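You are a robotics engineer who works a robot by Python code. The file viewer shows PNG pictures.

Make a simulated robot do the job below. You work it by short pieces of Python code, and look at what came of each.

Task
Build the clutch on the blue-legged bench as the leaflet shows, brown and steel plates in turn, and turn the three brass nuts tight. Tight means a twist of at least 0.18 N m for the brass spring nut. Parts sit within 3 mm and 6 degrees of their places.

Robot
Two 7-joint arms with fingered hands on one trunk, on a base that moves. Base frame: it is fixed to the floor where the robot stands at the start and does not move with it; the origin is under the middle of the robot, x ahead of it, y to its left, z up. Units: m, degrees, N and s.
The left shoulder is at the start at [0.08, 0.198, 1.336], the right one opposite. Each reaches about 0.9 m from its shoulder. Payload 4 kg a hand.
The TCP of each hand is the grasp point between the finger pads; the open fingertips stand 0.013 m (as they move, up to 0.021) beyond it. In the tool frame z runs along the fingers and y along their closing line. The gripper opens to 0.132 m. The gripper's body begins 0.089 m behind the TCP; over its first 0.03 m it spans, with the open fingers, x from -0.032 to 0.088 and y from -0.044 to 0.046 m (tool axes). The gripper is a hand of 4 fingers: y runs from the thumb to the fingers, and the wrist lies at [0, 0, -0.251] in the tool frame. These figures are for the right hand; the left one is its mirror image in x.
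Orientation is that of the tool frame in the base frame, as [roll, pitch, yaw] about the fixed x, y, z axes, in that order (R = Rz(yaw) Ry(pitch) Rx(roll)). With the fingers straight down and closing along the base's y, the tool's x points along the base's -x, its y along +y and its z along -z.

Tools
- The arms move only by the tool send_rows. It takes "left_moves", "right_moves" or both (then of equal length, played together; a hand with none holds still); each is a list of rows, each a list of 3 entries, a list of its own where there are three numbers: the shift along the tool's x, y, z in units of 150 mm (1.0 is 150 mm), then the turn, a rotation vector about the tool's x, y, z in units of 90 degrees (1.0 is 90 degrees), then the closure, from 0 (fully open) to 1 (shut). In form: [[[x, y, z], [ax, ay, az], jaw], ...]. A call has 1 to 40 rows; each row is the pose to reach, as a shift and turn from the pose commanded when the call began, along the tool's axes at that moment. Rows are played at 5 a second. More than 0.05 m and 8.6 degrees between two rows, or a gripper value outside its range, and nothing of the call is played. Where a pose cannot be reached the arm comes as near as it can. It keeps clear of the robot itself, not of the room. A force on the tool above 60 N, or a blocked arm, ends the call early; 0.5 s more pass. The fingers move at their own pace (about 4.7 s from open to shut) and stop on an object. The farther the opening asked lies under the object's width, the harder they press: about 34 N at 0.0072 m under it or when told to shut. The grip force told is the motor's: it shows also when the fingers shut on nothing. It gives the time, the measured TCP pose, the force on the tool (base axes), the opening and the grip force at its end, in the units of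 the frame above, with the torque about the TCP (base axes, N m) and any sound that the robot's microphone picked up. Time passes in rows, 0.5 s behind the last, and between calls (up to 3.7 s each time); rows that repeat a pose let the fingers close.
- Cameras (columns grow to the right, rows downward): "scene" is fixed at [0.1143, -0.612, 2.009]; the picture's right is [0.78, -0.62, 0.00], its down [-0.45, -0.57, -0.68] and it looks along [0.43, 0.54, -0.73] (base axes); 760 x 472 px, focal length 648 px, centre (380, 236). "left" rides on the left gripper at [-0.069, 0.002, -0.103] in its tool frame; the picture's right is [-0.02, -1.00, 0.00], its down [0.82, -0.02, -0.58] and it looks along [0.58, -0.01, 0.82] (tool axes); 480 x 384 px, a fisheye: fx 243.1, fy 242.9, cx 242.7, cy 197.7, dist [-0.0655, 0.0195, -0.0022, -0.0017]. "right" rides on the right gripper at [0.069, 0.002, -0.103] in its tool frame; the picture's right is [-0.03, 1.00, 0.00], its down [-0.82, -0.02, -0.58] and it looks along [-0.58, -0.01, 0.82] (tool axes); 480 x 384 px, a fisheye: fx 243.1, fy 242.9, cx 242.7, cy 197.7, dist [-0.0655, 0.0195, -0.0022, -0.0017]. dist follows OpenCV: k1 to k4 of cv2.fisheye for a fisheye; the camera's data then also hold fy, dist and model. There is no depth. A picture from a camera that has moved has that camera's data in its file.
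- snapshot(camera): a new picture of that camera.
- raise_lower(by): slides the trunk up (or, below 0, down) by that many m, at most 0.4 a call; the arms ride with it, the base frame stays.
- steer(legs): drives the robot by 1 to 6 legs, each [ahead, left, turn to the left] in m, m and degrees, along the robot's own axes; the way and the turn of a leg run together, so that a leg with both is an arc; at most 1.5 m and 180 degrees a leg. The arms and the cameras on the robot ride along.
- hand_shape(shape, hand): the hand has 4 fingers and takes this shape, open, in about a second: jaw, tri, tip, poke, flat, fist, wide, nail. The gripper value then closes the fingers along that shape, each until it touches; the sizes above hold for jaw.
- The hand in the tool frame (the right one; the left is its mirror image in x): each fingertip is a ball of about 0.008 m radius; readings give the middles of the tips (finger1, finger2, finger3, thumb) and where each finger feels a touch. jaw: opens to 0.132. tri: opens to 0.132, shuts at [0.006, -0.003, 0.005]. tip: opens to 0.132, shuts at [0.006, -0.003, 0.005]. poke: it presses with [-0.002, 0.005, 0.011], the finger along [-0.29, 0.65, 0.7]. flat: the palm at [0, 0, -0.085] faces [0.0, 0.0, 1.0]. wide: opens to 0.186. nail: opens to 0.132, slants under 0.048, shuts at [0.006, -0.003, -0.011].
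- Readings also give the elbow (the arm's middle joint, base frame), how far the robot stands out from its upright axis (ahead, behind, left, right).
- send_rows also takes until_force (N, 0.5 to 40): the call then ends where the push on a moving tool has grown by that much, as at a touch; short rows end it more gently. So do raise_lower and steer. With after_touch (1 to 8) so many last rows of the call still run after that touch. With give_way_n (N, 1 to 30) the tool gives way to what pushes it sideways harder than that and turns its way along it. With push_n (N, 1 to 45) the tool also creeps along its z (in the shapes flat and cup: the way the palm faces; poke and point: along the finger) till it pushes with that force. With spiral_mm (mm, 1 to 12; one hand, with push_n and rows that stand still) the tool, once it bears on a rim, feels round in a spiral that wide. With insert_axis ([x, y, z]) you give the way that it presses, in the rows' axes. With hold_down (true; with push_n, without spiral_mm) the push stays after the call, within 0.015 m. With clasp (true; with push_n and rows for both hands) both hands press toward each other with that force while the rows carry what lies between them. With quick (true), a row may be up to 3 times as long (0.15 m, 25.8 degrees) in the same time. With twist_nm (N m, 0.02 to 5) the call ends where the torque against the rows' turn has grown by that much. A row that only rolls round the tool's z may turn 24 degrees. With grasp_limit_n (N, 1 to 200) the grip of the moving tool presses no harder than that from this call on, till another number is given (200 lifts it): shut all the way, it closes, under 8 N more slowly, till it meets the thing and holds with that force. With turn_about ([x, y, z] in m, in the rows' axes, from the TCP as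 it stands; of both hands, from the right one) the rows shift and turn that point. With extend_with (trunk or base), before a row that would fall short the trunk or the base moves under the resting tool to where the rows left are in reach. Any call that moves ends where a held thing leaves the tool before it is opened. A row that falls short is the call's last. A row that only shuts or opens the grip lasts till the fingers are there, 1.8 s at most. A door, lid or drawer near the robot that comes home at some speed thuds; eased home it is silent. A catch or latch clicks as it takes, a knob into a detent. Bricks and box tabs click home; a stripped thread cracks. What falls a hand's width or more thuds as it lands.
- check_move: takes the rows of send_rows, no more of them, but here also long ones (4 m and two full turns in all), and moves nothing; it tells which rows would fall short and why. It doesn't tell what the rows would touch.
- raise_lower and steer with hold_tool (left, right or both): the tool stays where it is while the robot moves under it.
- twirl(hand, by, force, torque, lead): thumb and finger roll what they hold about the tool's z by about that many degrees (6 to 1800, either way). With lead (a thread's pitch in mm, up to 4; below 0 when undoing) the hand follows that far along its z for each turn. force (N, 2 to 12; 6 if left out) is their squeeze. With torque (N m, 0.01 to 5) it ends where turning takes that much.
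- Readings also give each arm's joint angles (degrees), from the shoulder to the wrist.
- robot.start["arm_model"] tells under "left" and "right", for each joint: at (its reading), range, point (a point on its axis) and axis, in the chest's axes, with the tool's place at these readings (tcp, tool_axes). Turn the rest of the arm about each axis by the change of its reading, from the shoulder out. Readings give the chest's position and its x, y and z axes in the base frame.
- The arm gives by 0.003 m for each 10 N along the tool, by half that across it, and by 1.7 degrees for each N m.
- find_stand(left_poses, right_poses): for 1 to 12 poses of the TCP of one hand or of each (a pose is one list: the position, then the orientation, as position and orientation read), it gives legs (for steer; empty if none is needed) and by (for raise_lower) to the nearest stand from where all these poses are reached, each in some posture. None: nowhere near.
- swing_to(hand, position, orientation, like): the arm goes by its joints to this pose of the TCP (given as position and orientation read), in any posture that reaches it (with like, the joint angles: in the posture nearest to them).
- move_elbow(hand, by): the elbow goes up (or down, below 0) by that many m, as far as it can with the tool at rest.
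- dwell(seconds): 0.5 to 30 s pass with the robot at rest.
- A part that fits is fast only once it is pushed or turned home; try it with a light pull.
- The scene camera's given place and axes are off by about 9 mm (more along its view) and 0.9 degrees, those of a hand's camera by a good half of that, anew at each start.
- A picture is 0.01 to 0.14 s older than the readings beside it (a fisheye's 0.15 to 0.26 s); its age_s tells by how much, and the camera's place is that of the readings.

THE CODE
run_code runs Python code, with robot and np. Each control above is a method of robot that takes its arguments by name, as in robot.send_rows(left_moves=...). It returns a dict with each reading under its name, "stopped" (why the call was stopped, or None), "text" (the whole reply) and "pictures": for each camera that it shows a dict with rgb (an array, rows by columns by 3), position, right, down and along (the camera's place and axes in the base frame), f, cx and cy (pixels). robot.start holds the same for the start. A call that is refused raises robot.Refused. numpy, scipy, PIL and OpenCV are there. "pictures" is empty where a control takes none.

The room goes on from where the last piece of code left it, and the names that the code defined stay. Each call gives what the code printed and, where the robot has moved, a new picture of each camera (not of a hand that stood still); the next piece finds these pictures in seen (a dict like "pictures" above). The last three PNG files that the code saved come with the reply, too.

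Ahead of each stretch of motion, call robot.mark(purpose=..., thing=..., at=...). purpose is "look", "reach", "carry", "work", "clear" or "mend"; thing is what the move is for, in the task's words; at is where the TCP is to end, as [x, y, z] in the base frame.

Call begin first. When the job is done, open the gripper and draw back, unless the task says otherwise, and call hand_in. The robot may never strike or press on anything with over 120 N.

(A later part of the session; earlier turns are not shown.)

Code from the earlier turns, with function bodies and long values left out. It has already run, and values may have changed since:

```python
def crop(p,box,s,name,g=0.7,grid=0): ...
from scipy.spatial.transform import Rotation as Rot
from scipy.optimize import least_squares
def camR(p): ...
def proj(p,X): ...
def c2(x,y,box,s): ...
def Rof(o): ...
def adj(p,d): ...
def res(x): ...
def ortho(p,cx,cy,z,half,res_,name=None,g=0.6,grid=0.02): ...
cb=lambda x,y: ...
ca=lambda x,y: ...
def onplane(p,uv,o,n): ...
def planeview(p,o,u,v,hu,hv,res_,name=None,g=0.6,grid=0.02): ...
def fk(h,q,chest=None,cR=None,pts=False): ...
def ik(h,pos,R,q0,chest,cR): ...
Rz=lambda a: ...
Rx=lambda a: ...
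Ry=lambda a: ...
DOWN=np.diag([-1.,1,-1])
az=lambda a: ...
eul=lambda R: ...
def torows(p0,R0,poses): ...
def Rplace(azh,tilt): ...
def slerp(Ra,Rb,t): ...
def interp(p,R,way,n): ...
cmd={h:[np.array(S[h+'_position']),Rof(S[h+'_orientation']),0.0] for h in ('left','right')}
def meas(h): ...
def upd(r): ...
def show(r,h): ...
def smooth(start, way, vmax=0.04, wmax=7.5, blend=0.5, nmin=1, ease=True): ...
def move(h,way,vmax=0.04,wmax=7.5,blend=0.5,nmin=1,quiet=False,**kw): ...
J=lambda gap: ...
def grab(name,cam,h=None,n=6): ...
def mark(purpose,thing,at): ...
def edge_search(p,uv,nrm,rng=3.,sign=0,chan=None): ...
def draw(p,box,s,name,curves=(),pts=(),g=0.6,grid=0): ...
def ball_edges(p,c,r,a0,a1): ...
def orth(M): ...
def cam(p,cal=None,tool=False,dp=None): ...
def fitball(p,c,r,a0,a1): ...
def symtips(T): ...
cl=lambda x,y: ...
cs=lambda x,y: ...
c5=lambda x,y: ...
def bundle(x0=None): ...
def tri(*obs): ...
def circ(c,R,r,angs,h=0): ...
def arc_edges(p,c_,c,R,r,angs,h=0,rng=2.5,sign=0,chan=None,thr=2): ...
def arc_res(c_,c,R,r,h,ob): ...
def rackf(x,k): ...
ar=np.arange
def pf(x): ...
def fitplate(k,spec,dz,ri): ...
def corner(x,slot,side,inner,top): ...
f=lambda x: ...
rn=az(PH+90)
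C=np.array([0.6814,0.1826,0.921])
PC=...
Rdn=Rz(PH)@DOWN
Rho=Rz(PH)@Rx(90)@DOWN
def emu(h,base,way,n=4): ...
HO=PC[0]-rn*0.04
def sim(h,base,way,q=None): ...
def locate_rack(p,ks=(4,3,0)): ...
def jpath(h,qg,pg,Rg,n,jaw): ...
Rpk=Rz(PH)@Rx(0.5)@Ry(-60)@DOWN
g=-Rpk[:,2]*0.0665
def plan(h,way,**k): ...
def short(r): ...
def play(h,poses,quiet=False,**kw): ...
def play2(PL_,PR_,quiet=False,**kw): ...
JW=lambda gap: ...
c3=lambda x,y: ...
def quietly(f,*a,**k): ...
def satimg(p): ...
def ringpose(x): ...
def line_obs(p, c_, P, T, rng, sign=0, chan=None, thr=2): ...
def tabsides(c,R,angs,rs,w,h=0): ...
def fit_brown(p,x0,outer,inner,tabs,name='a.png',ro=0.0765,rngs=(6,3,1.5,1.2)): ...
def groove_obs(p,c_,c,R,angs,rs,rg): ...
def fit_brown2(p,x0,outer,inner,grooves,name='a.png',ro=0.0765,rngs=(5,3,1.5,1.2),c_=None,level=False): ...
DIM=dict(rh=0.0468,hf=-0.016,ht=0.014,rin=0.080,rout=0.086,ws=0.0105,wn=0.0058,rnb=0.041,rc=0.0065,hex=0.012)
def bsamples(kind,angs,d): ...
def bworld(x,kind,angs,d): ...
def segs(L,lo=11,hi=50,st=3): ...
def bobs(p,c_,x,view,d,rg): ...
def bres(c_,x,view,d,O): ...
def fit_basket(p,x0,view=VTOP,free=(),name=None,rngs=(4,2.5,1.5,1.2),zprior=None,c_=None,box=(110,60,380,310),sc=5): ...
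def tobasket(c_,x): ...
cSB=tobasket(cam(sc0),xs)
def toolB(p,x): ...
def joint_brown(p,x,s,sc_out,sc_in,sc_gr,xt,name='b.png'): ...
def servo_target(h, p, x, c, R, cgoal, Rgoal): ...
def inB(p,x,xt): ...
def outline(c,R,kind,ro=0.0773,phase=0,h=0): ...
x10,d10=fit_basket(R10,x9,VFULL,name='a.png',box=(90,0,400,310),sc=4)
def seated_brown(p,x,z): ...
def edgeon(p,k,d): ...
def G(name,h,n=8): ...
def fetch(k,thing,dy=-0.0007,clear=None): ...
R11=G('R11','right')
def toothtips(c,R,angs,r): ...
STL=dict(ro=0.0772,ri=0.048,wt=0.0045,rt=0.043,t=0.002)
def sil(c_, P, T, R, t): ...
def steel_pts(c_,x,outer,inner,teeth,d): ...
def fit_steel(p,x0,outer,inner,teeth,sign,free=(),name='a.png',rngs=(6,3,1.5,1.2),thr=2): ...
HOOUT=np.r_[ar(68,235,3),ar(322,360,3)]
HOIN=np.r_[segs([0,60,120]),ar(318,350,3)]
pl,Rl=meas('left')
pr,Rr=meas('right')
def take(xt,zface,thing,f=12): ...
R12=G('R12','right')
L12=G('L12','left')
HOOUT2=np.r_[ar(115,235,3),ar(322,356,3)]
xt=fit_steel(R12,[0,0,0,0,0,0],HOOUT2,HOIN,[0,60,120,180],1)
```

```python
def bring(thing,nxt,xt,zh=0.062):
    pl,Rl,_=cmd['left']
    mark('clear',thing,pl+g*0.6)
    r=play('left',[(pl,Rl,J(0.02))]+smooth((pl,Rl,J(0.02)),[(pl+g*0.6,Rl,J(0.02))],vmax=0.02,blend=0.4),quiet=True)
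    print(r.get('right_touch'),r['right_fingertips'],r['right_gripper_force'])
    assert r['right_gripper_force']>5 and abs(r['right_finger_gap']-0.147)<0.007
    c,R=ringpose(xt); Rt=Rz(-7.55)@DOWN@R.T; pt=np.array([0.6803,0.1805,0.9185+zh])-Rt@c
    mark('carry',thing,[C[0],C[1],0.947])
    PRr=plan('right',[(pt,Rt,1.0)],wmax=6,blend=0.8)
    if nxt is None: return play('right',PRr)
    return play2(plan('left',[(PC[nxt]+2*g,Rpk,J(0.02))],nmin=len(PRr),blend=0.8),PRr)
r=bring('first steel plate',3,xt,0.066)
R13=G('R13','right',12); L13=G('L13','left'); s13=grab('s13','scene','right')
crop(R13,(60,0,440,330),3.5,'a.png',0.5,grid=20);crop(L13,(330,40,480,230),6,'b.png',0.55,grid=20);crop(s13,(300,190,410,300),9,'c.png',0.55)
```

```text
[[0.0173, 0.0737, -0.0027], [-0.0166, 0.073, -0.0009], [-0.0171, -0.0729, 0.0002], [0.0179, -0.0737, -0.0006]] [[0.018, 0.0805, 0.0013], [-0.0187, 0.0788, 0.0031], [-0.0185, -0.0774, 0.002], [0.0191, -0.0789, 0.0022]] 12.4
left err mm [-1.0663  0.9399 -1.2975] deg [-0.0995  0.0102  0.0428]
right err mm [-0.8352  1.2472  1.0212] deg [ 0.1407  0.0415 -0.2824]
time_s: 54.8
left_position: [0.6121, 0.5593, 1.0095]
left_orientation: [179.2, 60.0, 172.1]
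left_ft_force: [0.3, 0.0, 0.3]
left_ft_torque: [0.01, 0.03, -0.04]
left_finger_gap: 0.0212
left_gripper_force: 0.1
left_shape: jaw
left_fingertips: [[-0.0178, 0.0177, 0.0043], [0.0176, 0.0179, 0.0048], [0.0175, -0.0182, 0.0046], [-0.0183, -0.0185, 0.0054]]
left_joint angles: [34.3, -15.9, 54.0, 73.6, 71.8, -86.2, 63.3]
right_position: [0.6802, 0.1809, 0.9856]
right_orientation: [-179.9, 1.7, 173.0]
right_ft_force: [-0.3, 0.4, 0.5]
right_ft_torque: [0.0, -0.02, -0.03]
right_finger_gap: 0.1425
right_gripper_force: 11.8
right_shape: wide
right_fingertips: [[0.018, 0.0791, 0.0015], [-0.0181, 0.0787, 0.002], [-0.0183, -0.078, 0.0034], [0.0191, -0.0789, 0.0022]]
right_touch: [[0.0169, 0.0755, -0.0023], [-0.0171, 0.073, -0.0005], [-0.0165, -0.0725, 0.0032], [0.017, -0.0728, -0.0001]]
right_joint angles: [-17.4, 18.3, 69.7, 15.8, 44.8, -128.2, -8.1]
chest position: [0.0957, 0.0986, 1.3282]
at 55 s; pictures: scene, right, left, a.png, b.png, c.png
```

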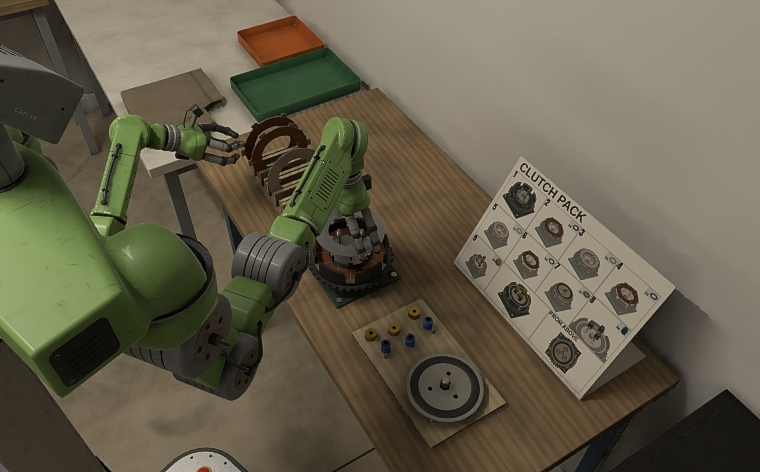

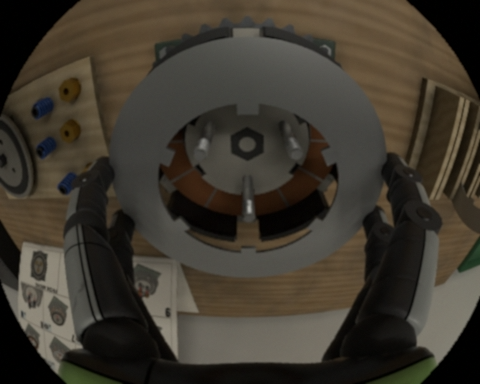

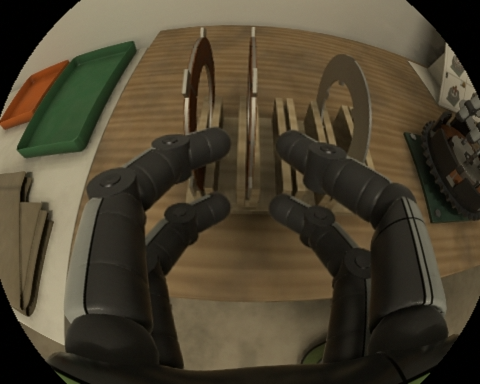

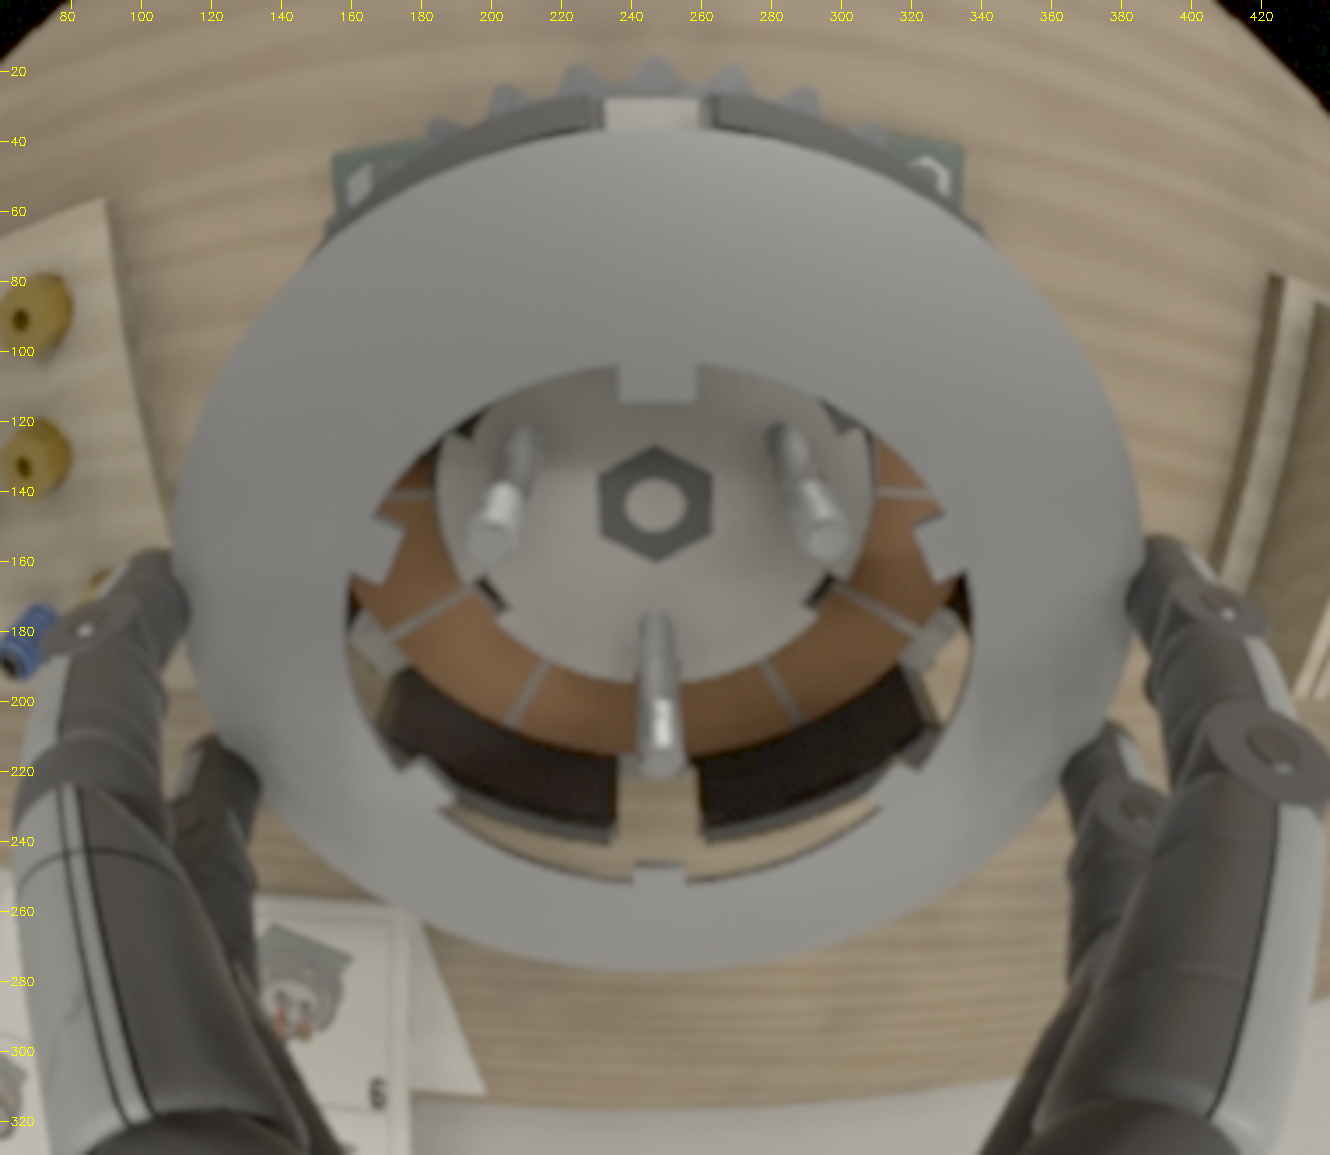

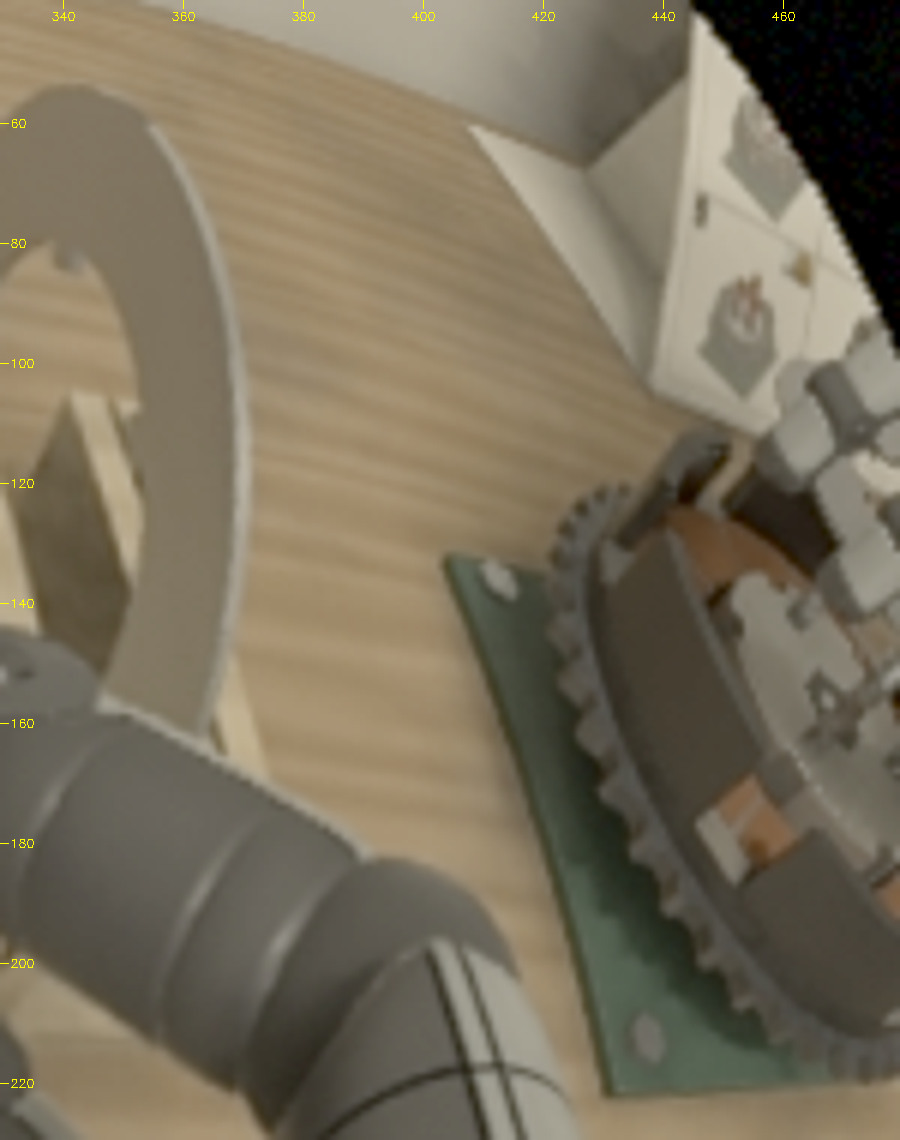

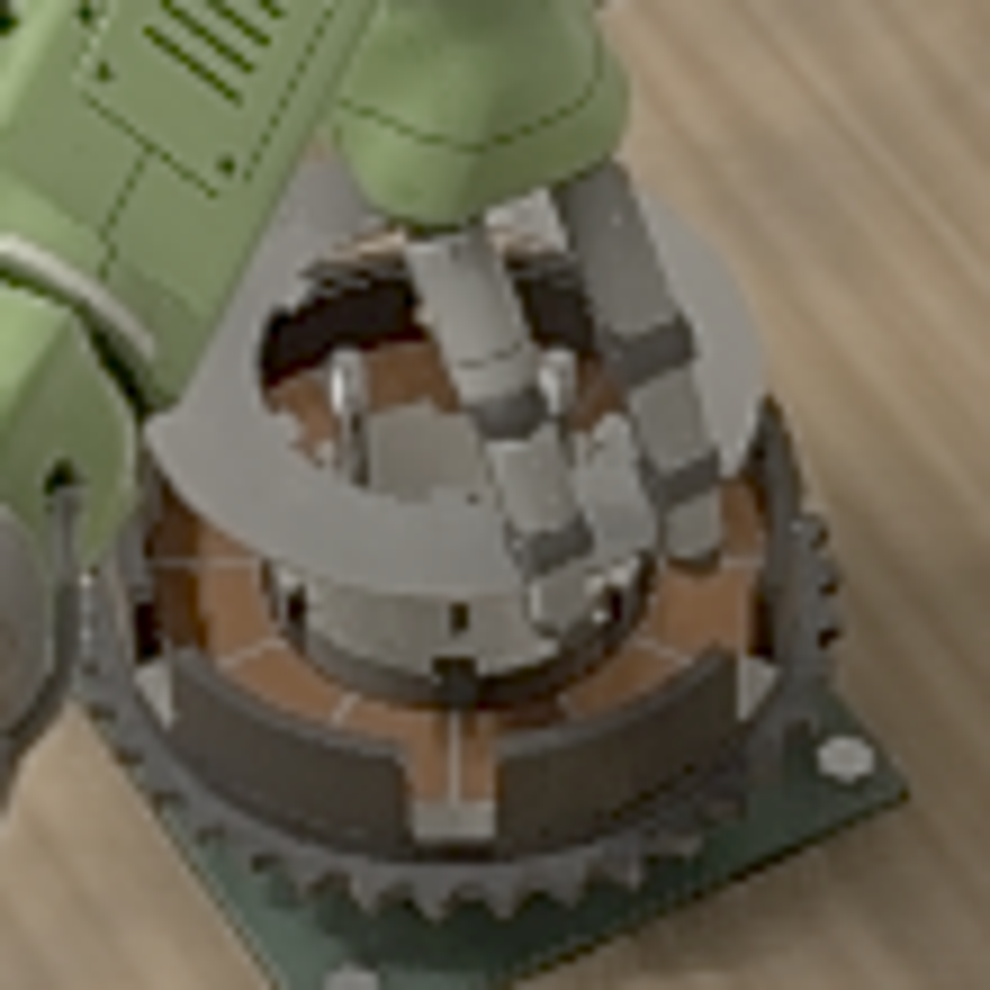

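```python
STL_0=dict(STL)
def scale_steel(ro):
    for k in('ro','ri','wt','rt'): STL[k]=STL_0[k]*ro/STL_0['ro']
SO=np.r_[ar(8,68,3),ar(115,245,3),ar(293,353,3)]; SI=segs(ar(0,360,60))
xt=fit_steel(R13,[0,0,0.001,0,0.06,0.014],SO,SI,ar(0,360,60),0,thr=1.5,rngs=(4,2,1.5,1.2))
VT2=[('hub',np.r_[segs([-60,0]),ar(74,110,3),-ar(74,110,3)],-1),('cen',ar(0,360,20),-1),('hex',ar(30,360,60),1),('tin',segs([-60,0]),1),('tout',np.r_[ar(11,40,3),-ar(11,40,3)],1),('nb',[-60,60],-1),('slot',[0],-1)]
x13,_=fit_basket(R13,x10,VT2,name='c.png')
c,R=inB(R13,x13,xt)
def scene_scale(p,x,xt,s,outer,inner,name='b.png'):
    cT=cam(p,tool=True)['position']; tp,tR=toolB(p,x); c,R=ringpose(xt); k=np.array([1.0])
    def pts(k):
        cb_=tp+tR@(cT+(c-cT)*k[0]); Rb=tR@R; L=[]
        e=circ(0*c,Rb,1,outer); L.append((cb_+e*STL['ro']*k[0],circ(0*c,Rb,1,np.array(outer)+90),e))
        e=circ(0*c,Rb,1,inner); L.append((cb_+e*STL['ri']*k[0],circ(0*c,Rb,1,np.array(inner)+90),-e))
        P,D,T=[np.concatenate(a) for a in zip(*L)]; return P,D,T
    for rg in (1.5,1.2,1):
        P,D,T=pts(k); m,e,n=line_obs(s,cSB,(P,D),T,rg,0,thr=3)
        so=least_squares(lambda k:((proj(cSB,pts(k)[0])-e)*n).sum(1)[m],k,loss='soft_l1',f_scale=0.2,x_scale=0.01); k=so.x
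    print('scale',k,'ro',STL['ro']*k[0],so.fun.round(2))
    draw(s,(300,190,410,300),10,name,pts=[e[m],proj(cSB,pts(k)[0])])
scene_scale(R13,x13,xt,s13,np.r_[ar(165,235,3),ar(305,362,3)],np.r_[ar(10,50,3),ar(-28,-10,3)])
```

```text
face centre mm [0.8809 1.0665 1.1744] rot deg [-0.4898  3.4032  0.8115] {} rms 0.41 181
basket [ 0.6789  0.182   0.9221 -7.5322] {} rms 0.17 139
in basket [ 0.6175  0.1443 62.3392] [ 0.3698  1.7077 -0.2764] tcp [ 1.473  -0.9122 63.541 ]
scale [0.993] ro 0.07645864198617691 [-0.39 -0.02  0.23  0.23  0.11  0.1   0.23  0.23  0.47  0.35  0.6   0.35  0.22 -0.03 -0.03  0.09  0.22  0.09  0.21  0.21 -0.04 -0.16 -0.16 -0.29
 -0.02 -0.15 -0.27 -0.02 -0.02 -0.15  0.11  0.36 -0.64 -0.39  0.11 -0.27 -0.51 -0.51 -0.64 -0.64 -0.64 -0.51 -0.26 -0.12 -0.13 -0.25 -0.38 -0.5
 -0.38 -0.26 -0.38 -0.38 -0.51 -0.38 -0.26 -0.38 -0.38 -0.61  0.26  0.13 -0.24]
at 55 s; pictures: a.png, c.png, b.png
```

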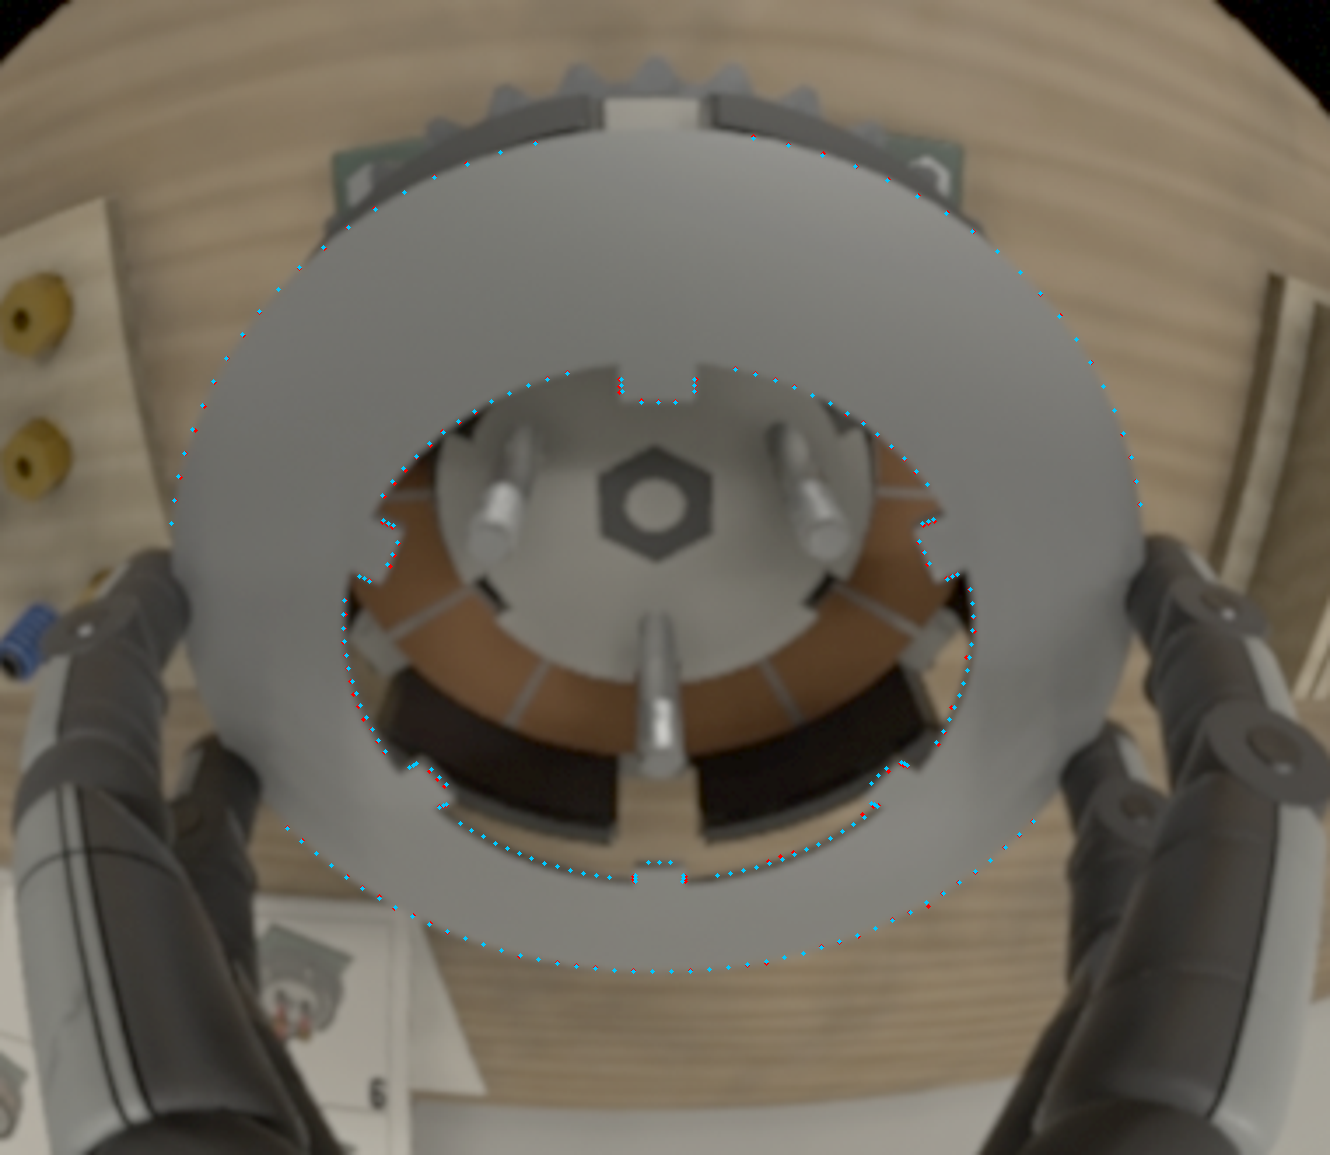

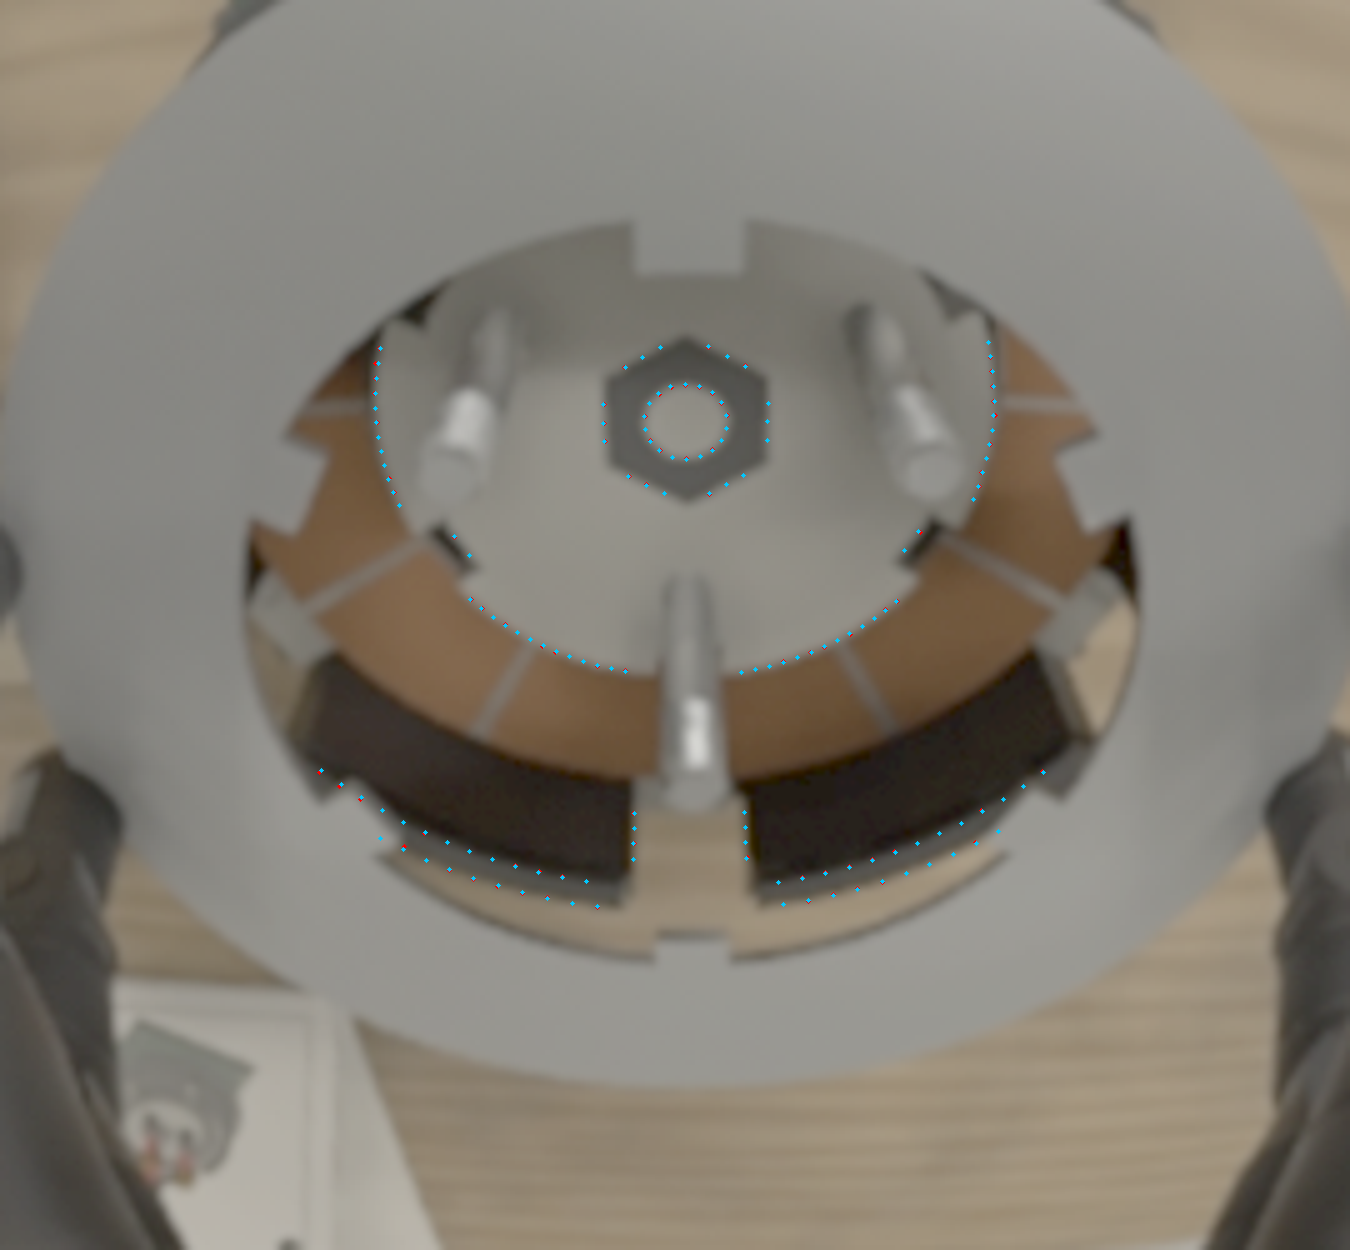

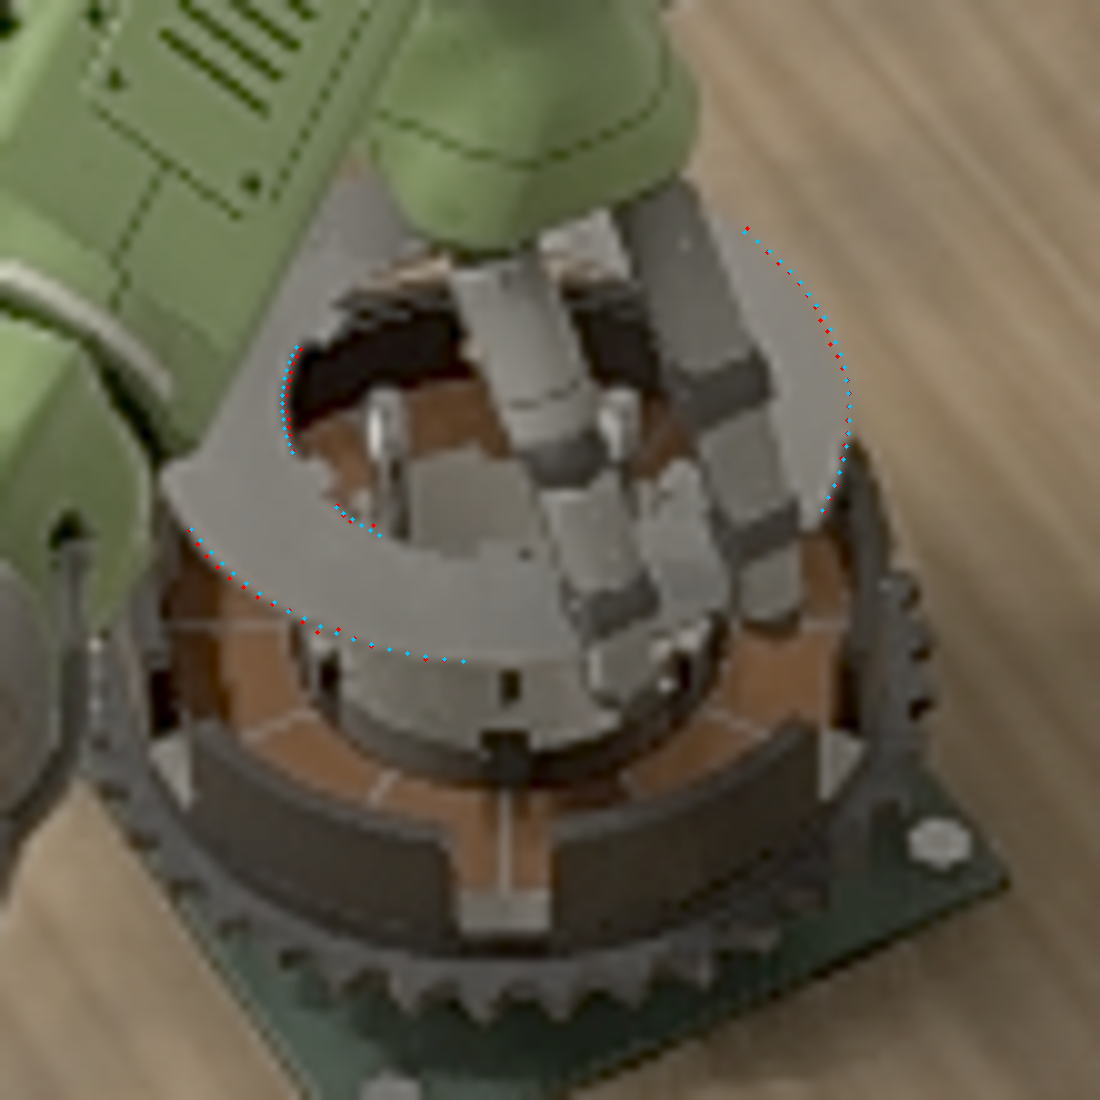

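```python
scale_steel(0.0768)
xt=fit_steel(R13,xt,SO,SI,ar(0,360,60),0,thr=1.5,rngs=(2,1.5,1.2),name=None); c,R=inB(R13,x13,xt)
pt,Rt=servo_target('right',R13,x13,c,R,[0.0003,0.0002,0.027],DOWN); print(pt,eul(Rt))
mark('carry','first steel plate',pt)
r=move('right',[(pt,Rt,1.0)],vmax=0.01,blend=0.4,until_force=5)
R14=G('R14','right',12); s14=grab('s14','scene','right')
VLS=[('hub',np.r_[segs([-60,0]),ar(74,96,3),-ar(74,96,3)],-1),('cen',ar(0,360,20),-1),('hex',ar(30,360,60),1),('tout',np.r_[ar(129,138,2),-ar(129,138,2),160,161,-160,-161,168,-168,169,-169],1)]
x14,_=fit_basket(R14,x10,VLS,name='c.png',box=(90,0,400,310),sc=4)
xt=fit_steel(R14,xt,SO,SI,ar(0,360,60),0,thr=1.5,rngs=(3,2,1.5,1.2)); c,R=inB(R14,x14,xt)
scene_scale(R14,x14,xt,s14,np.r_[ar(165,245,3),ar(305,362,3)],np.r_[ar(10,50,3),ar(-28,-10,3)])
```

```text
face centre mm [1.0615 1.0647 0.9118] rot deg [-0.4949  3.406   0.8045] {} rms 0.42 183
in basket [ 0.4292  0.1412 62.5963] [ 0.3749  1.7105 -0.2694] tcp [ 1.473  -0.9122 63.541 ]
[0.6809 0.1797 0.949 ] [-179.3693    3.4633  173.5775]
time_s: 57.2
right_position: [0.6807, 0.1805, 0.9489]
right_orientation: [-179.1, 3.3, 173.6]
right_ft_force: [0.6, 0.6, -0.2]
right_ft_torque: [-0.04, 0.0, 0.02]
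right_finger_gap: 0.1426
right_gripper_force: 11.7
right_fingertips: [[0.018, 0.0791, 0.0015], [-0.0181, 0.0787, 0.002], [-0.0178, -0.0776, 0.003], [0.0191, -0.0789, 0.0022]]
right_touch: [[0.0173, 0.0758, -0.0019], [-0.017, 0.0746, 0.0007], [-0.0171, -0.0721, 0.0028], [0.0174, -0.073, -0.0003]]
right_joint angles: [-18.1, 15.9, 65.9, 19.3, 39.7, -122.4, -11.5]
right joints allow a turn about the tool's z of: [180.0, -170.0]
chest position: [0.096, 0.1, 1.3296]
stopped None err mm [-0.2181  0.8458 -0.12  ] deg [-0.2489  0.1923  0.0066]
basket [ 0.6791  0.1819  0.9198 -7.5209] {} rms 0.30 96
face centre mm [1.16   1.1597 0.8502] rot deg [-0.595   4.3376  0.6194] {} rms 0.46 204
in basket [ 0.6542 -0.0856 28.1848] [-0.3191  1.0328  0.4587] tcp [ 1.7845 -1.2099 29.1184]
scale [0.9948] ro 0.07640286374530515 [ 0.62  0.61  0.49  0.36  0.24  0.49  0.74 -0.51 -0.14 -0.52  0.48  0.36  0.23  0.36  0.36  0.48  0.35  0.35 -0.02  0.23 -0.02  0.1  -0.15  0.23
  0.1  -0.15 -0.4  -0.64 -0.76 -0.64 -0.51 -0.51 -0.76 -0.51 -0.76 -0.39 -0.26 -0.26 -0.01 -0.51 -0.51 -0.76 -0.76 -0.63  0.12 -0.    0.12  0.12
  0.12 -0.   -0.   -0.    0.12  0.12 -0.13 -0.25 -0.13 -0.26  0.01  0.26  0.26  0.13  0.13  0.25]
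at 57 s; pictures: scene, right, c.png, a.png, b.png
```

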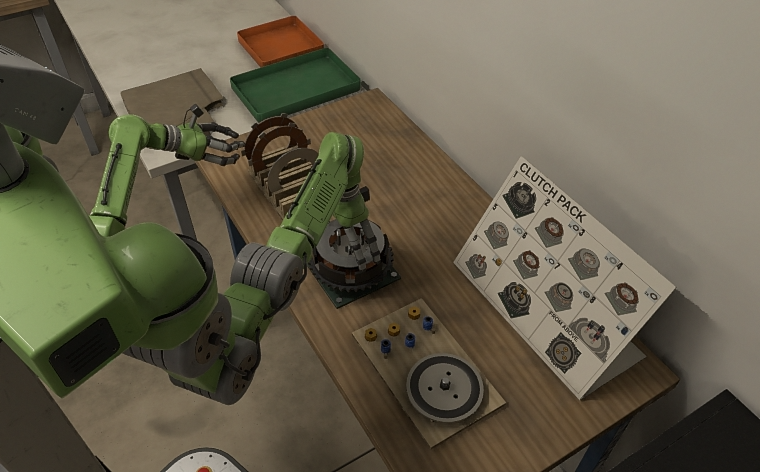

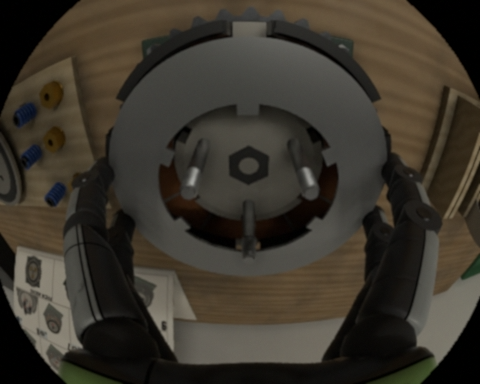

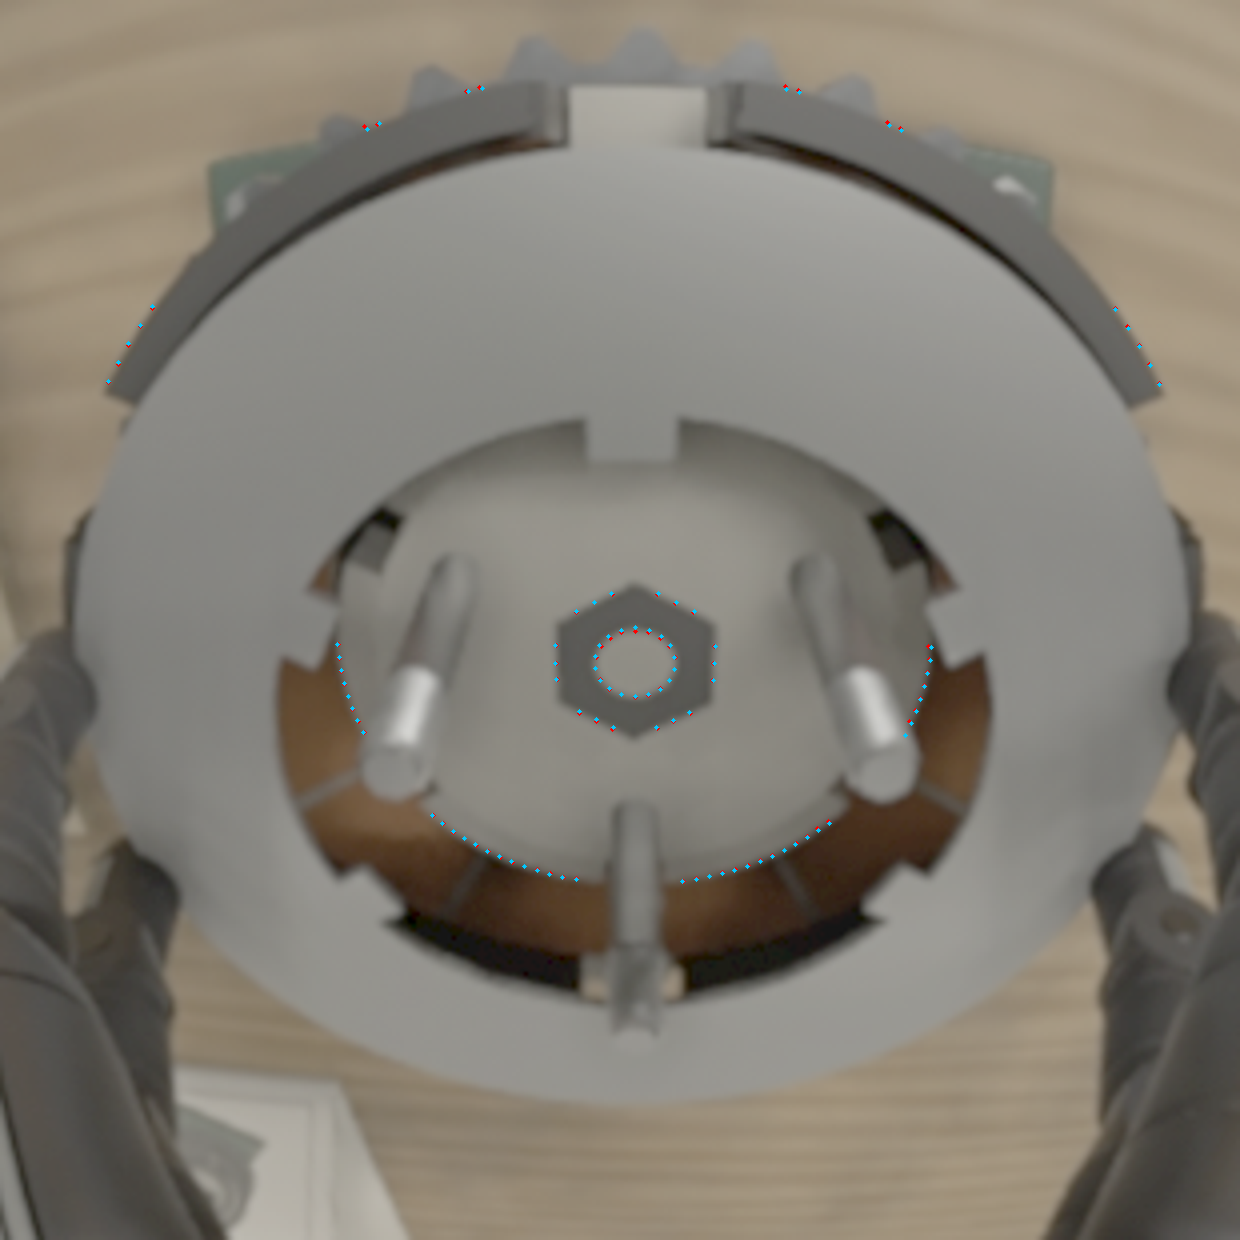

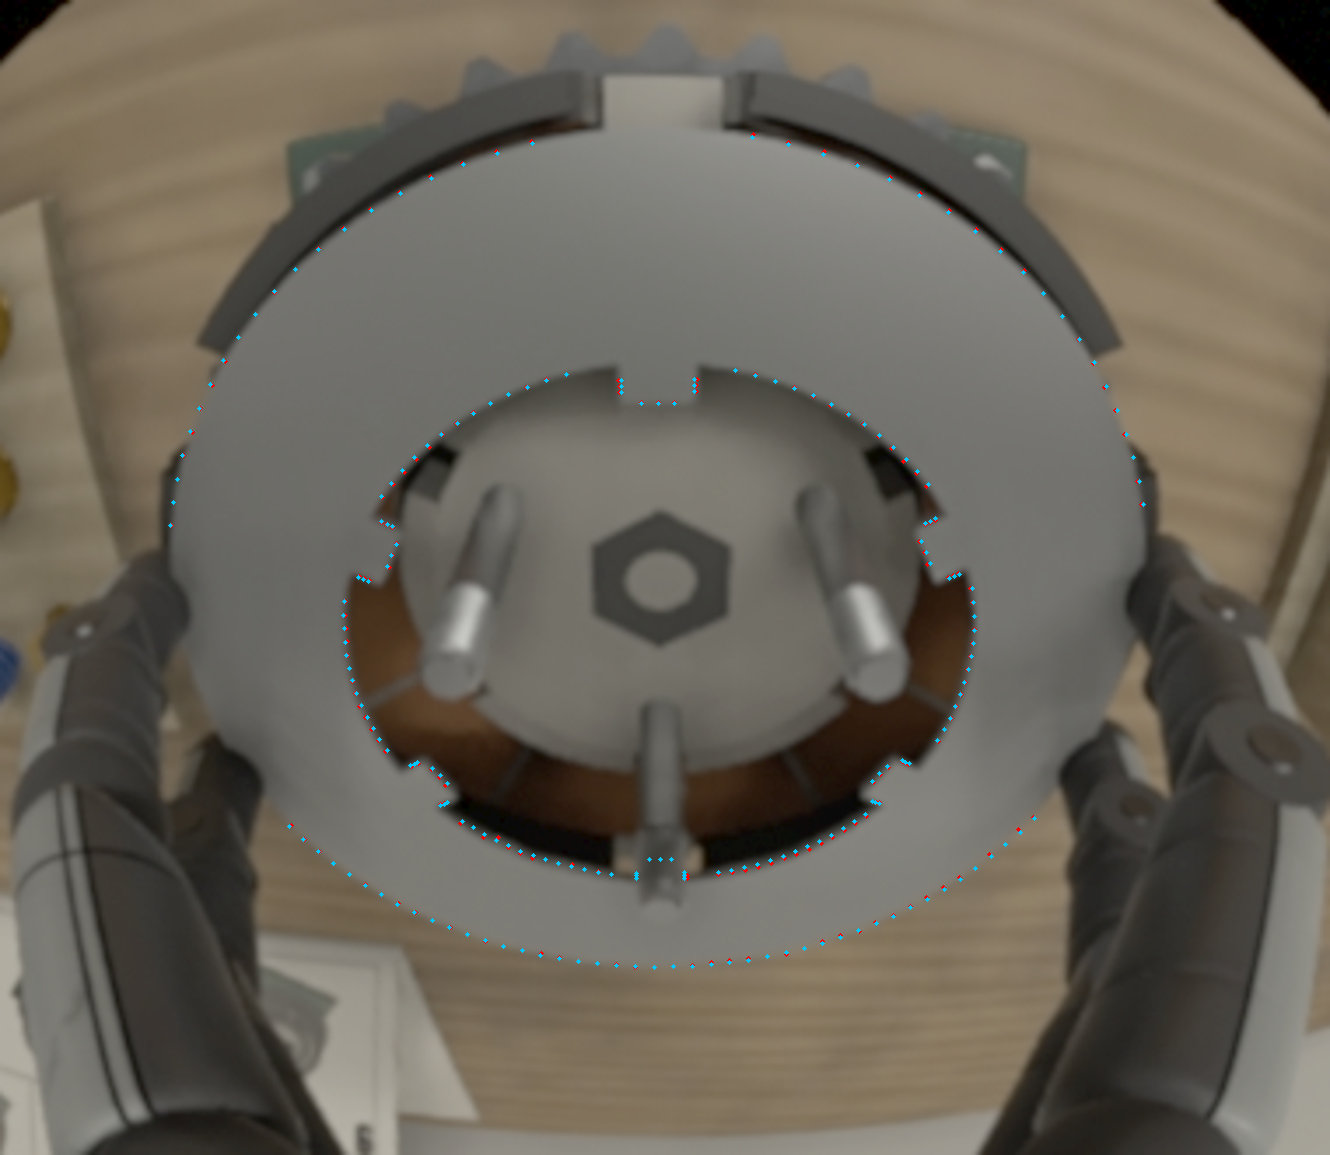

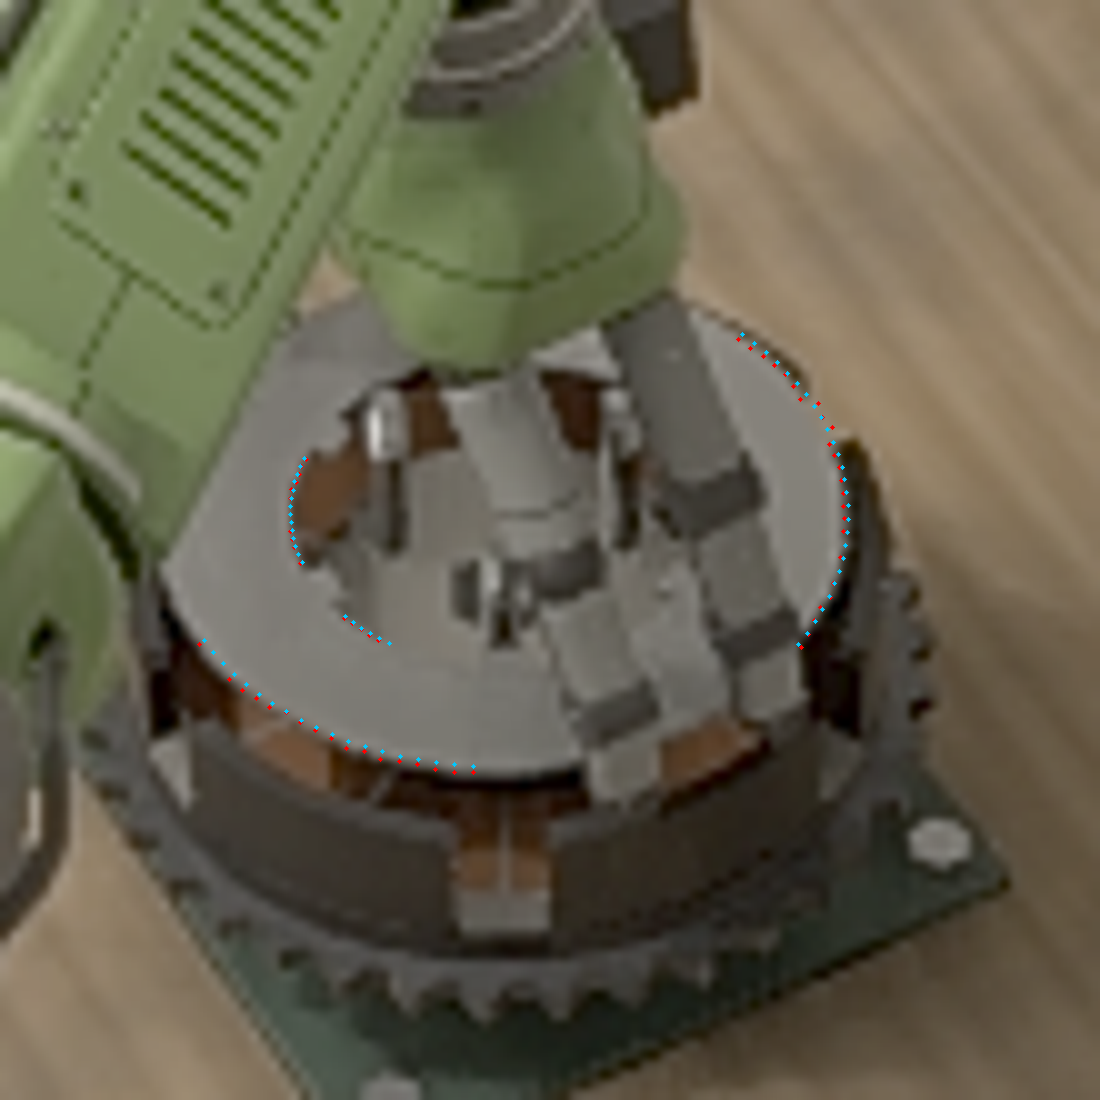

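```python
scale_steel(0.0766)
SI2=np.r_[segs([0,300]),ar(70,92,3),-ar(70,92,3)]
xt=fit_steel(R14,xt,SO,SI2,[0,60,300],0,thr=1.5,rngs=(2,1.5,1.2),name=None); c,R=inB(R14,x14,xt)
xt=fit_steel(R14,xt,SO,SI2,ar(0,360,60),0,thr=1.5,rngs=(2,1.5,1.2),name=None); c,R=inB(R14,x14,xt)
rv=Rot.from_matrix(R@DOWN).as_rotvec(); Rg=Rot.from_rotvec([0,rv[1]*0.7,0]).as_matrix()@DOWN
pt,Rt=servo_target('right',R14,x14,c,R,[0,0,0.0275],Rg); print((pt-cmd['right'][0])*1e3)
r=play('right',[(pt,Rt,1.0)],quiet=True,until_force=5)
R15=G('R15','right',12); x15,_=fit_basket(R15,x10,VLS)
xt=fit_steel(R15,xt,SO,SI2,ar(0,360,60),0,thr=1.5,rngs=(2,1.5,1.2),name=None); c,R=inB(R15,x15,xt)
def release(thing,tag):
    p0,R0,_=cmd['right']; mark('clear',thing,p0)
    r=play('right',[(p0,R0,JW(0.166))])
    a=G('R'+tag,'right',12); b=G('L'+tag,'left'); s=grab('s'+tag,'scene','right')
    crop(a,(60,0,440,330),3.5,'a.png',0.5);crop(b,(330,60,480,230),6,'b.png',0.55);crop(s,(300,190,410,300),9,'c.png',0.55); return a,b,s
if np.linalg.norm(c[:2])<0.00045 and abs(Rot.from_matrix(R@DOWN).as_rotvec(degrees=True)[2])<0.4:
    R16,L16,s16=release('first steel plate','16')
```

```text
face centre mm [1.3491 1.1789 0.7938] rot deg [-0.5127  4.3333  0.661 ] {} rms 0.36 153
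in basket [ 0.4618 -0.0693 28.2299] [-0.4017  1.027   0.4148] tcp [ 1.7845 -1.2099 29.1184]
face centre mm [1.3343 1.1709 0.7418] rot deg [-0.5415  4.3396  0.6576] {} rms 0.40 172
in basket [ 0.4737 -0.0762 28.2828] [-0.3729  1.0338  0.419 ] tcp [ 1.7845 -1.2099 29.1184]
[-0.4717  0.1278 -0.7842]
basket [ 0.6777  0.1825  0.9197 -7.1357] {} rms 0.26 96
face centre mm [1.3672 1.1878 0.7255] rot deg [-0.545   4.5266  0.6249] {} rms 0.41 173
in basket [ 0.8227  0.0054 27.6011] [ 0.0408  1.0268 -0.7075] tcp [ 2.1411 -1.1775 28.419 ]
at 58 s; pictures: scene
```

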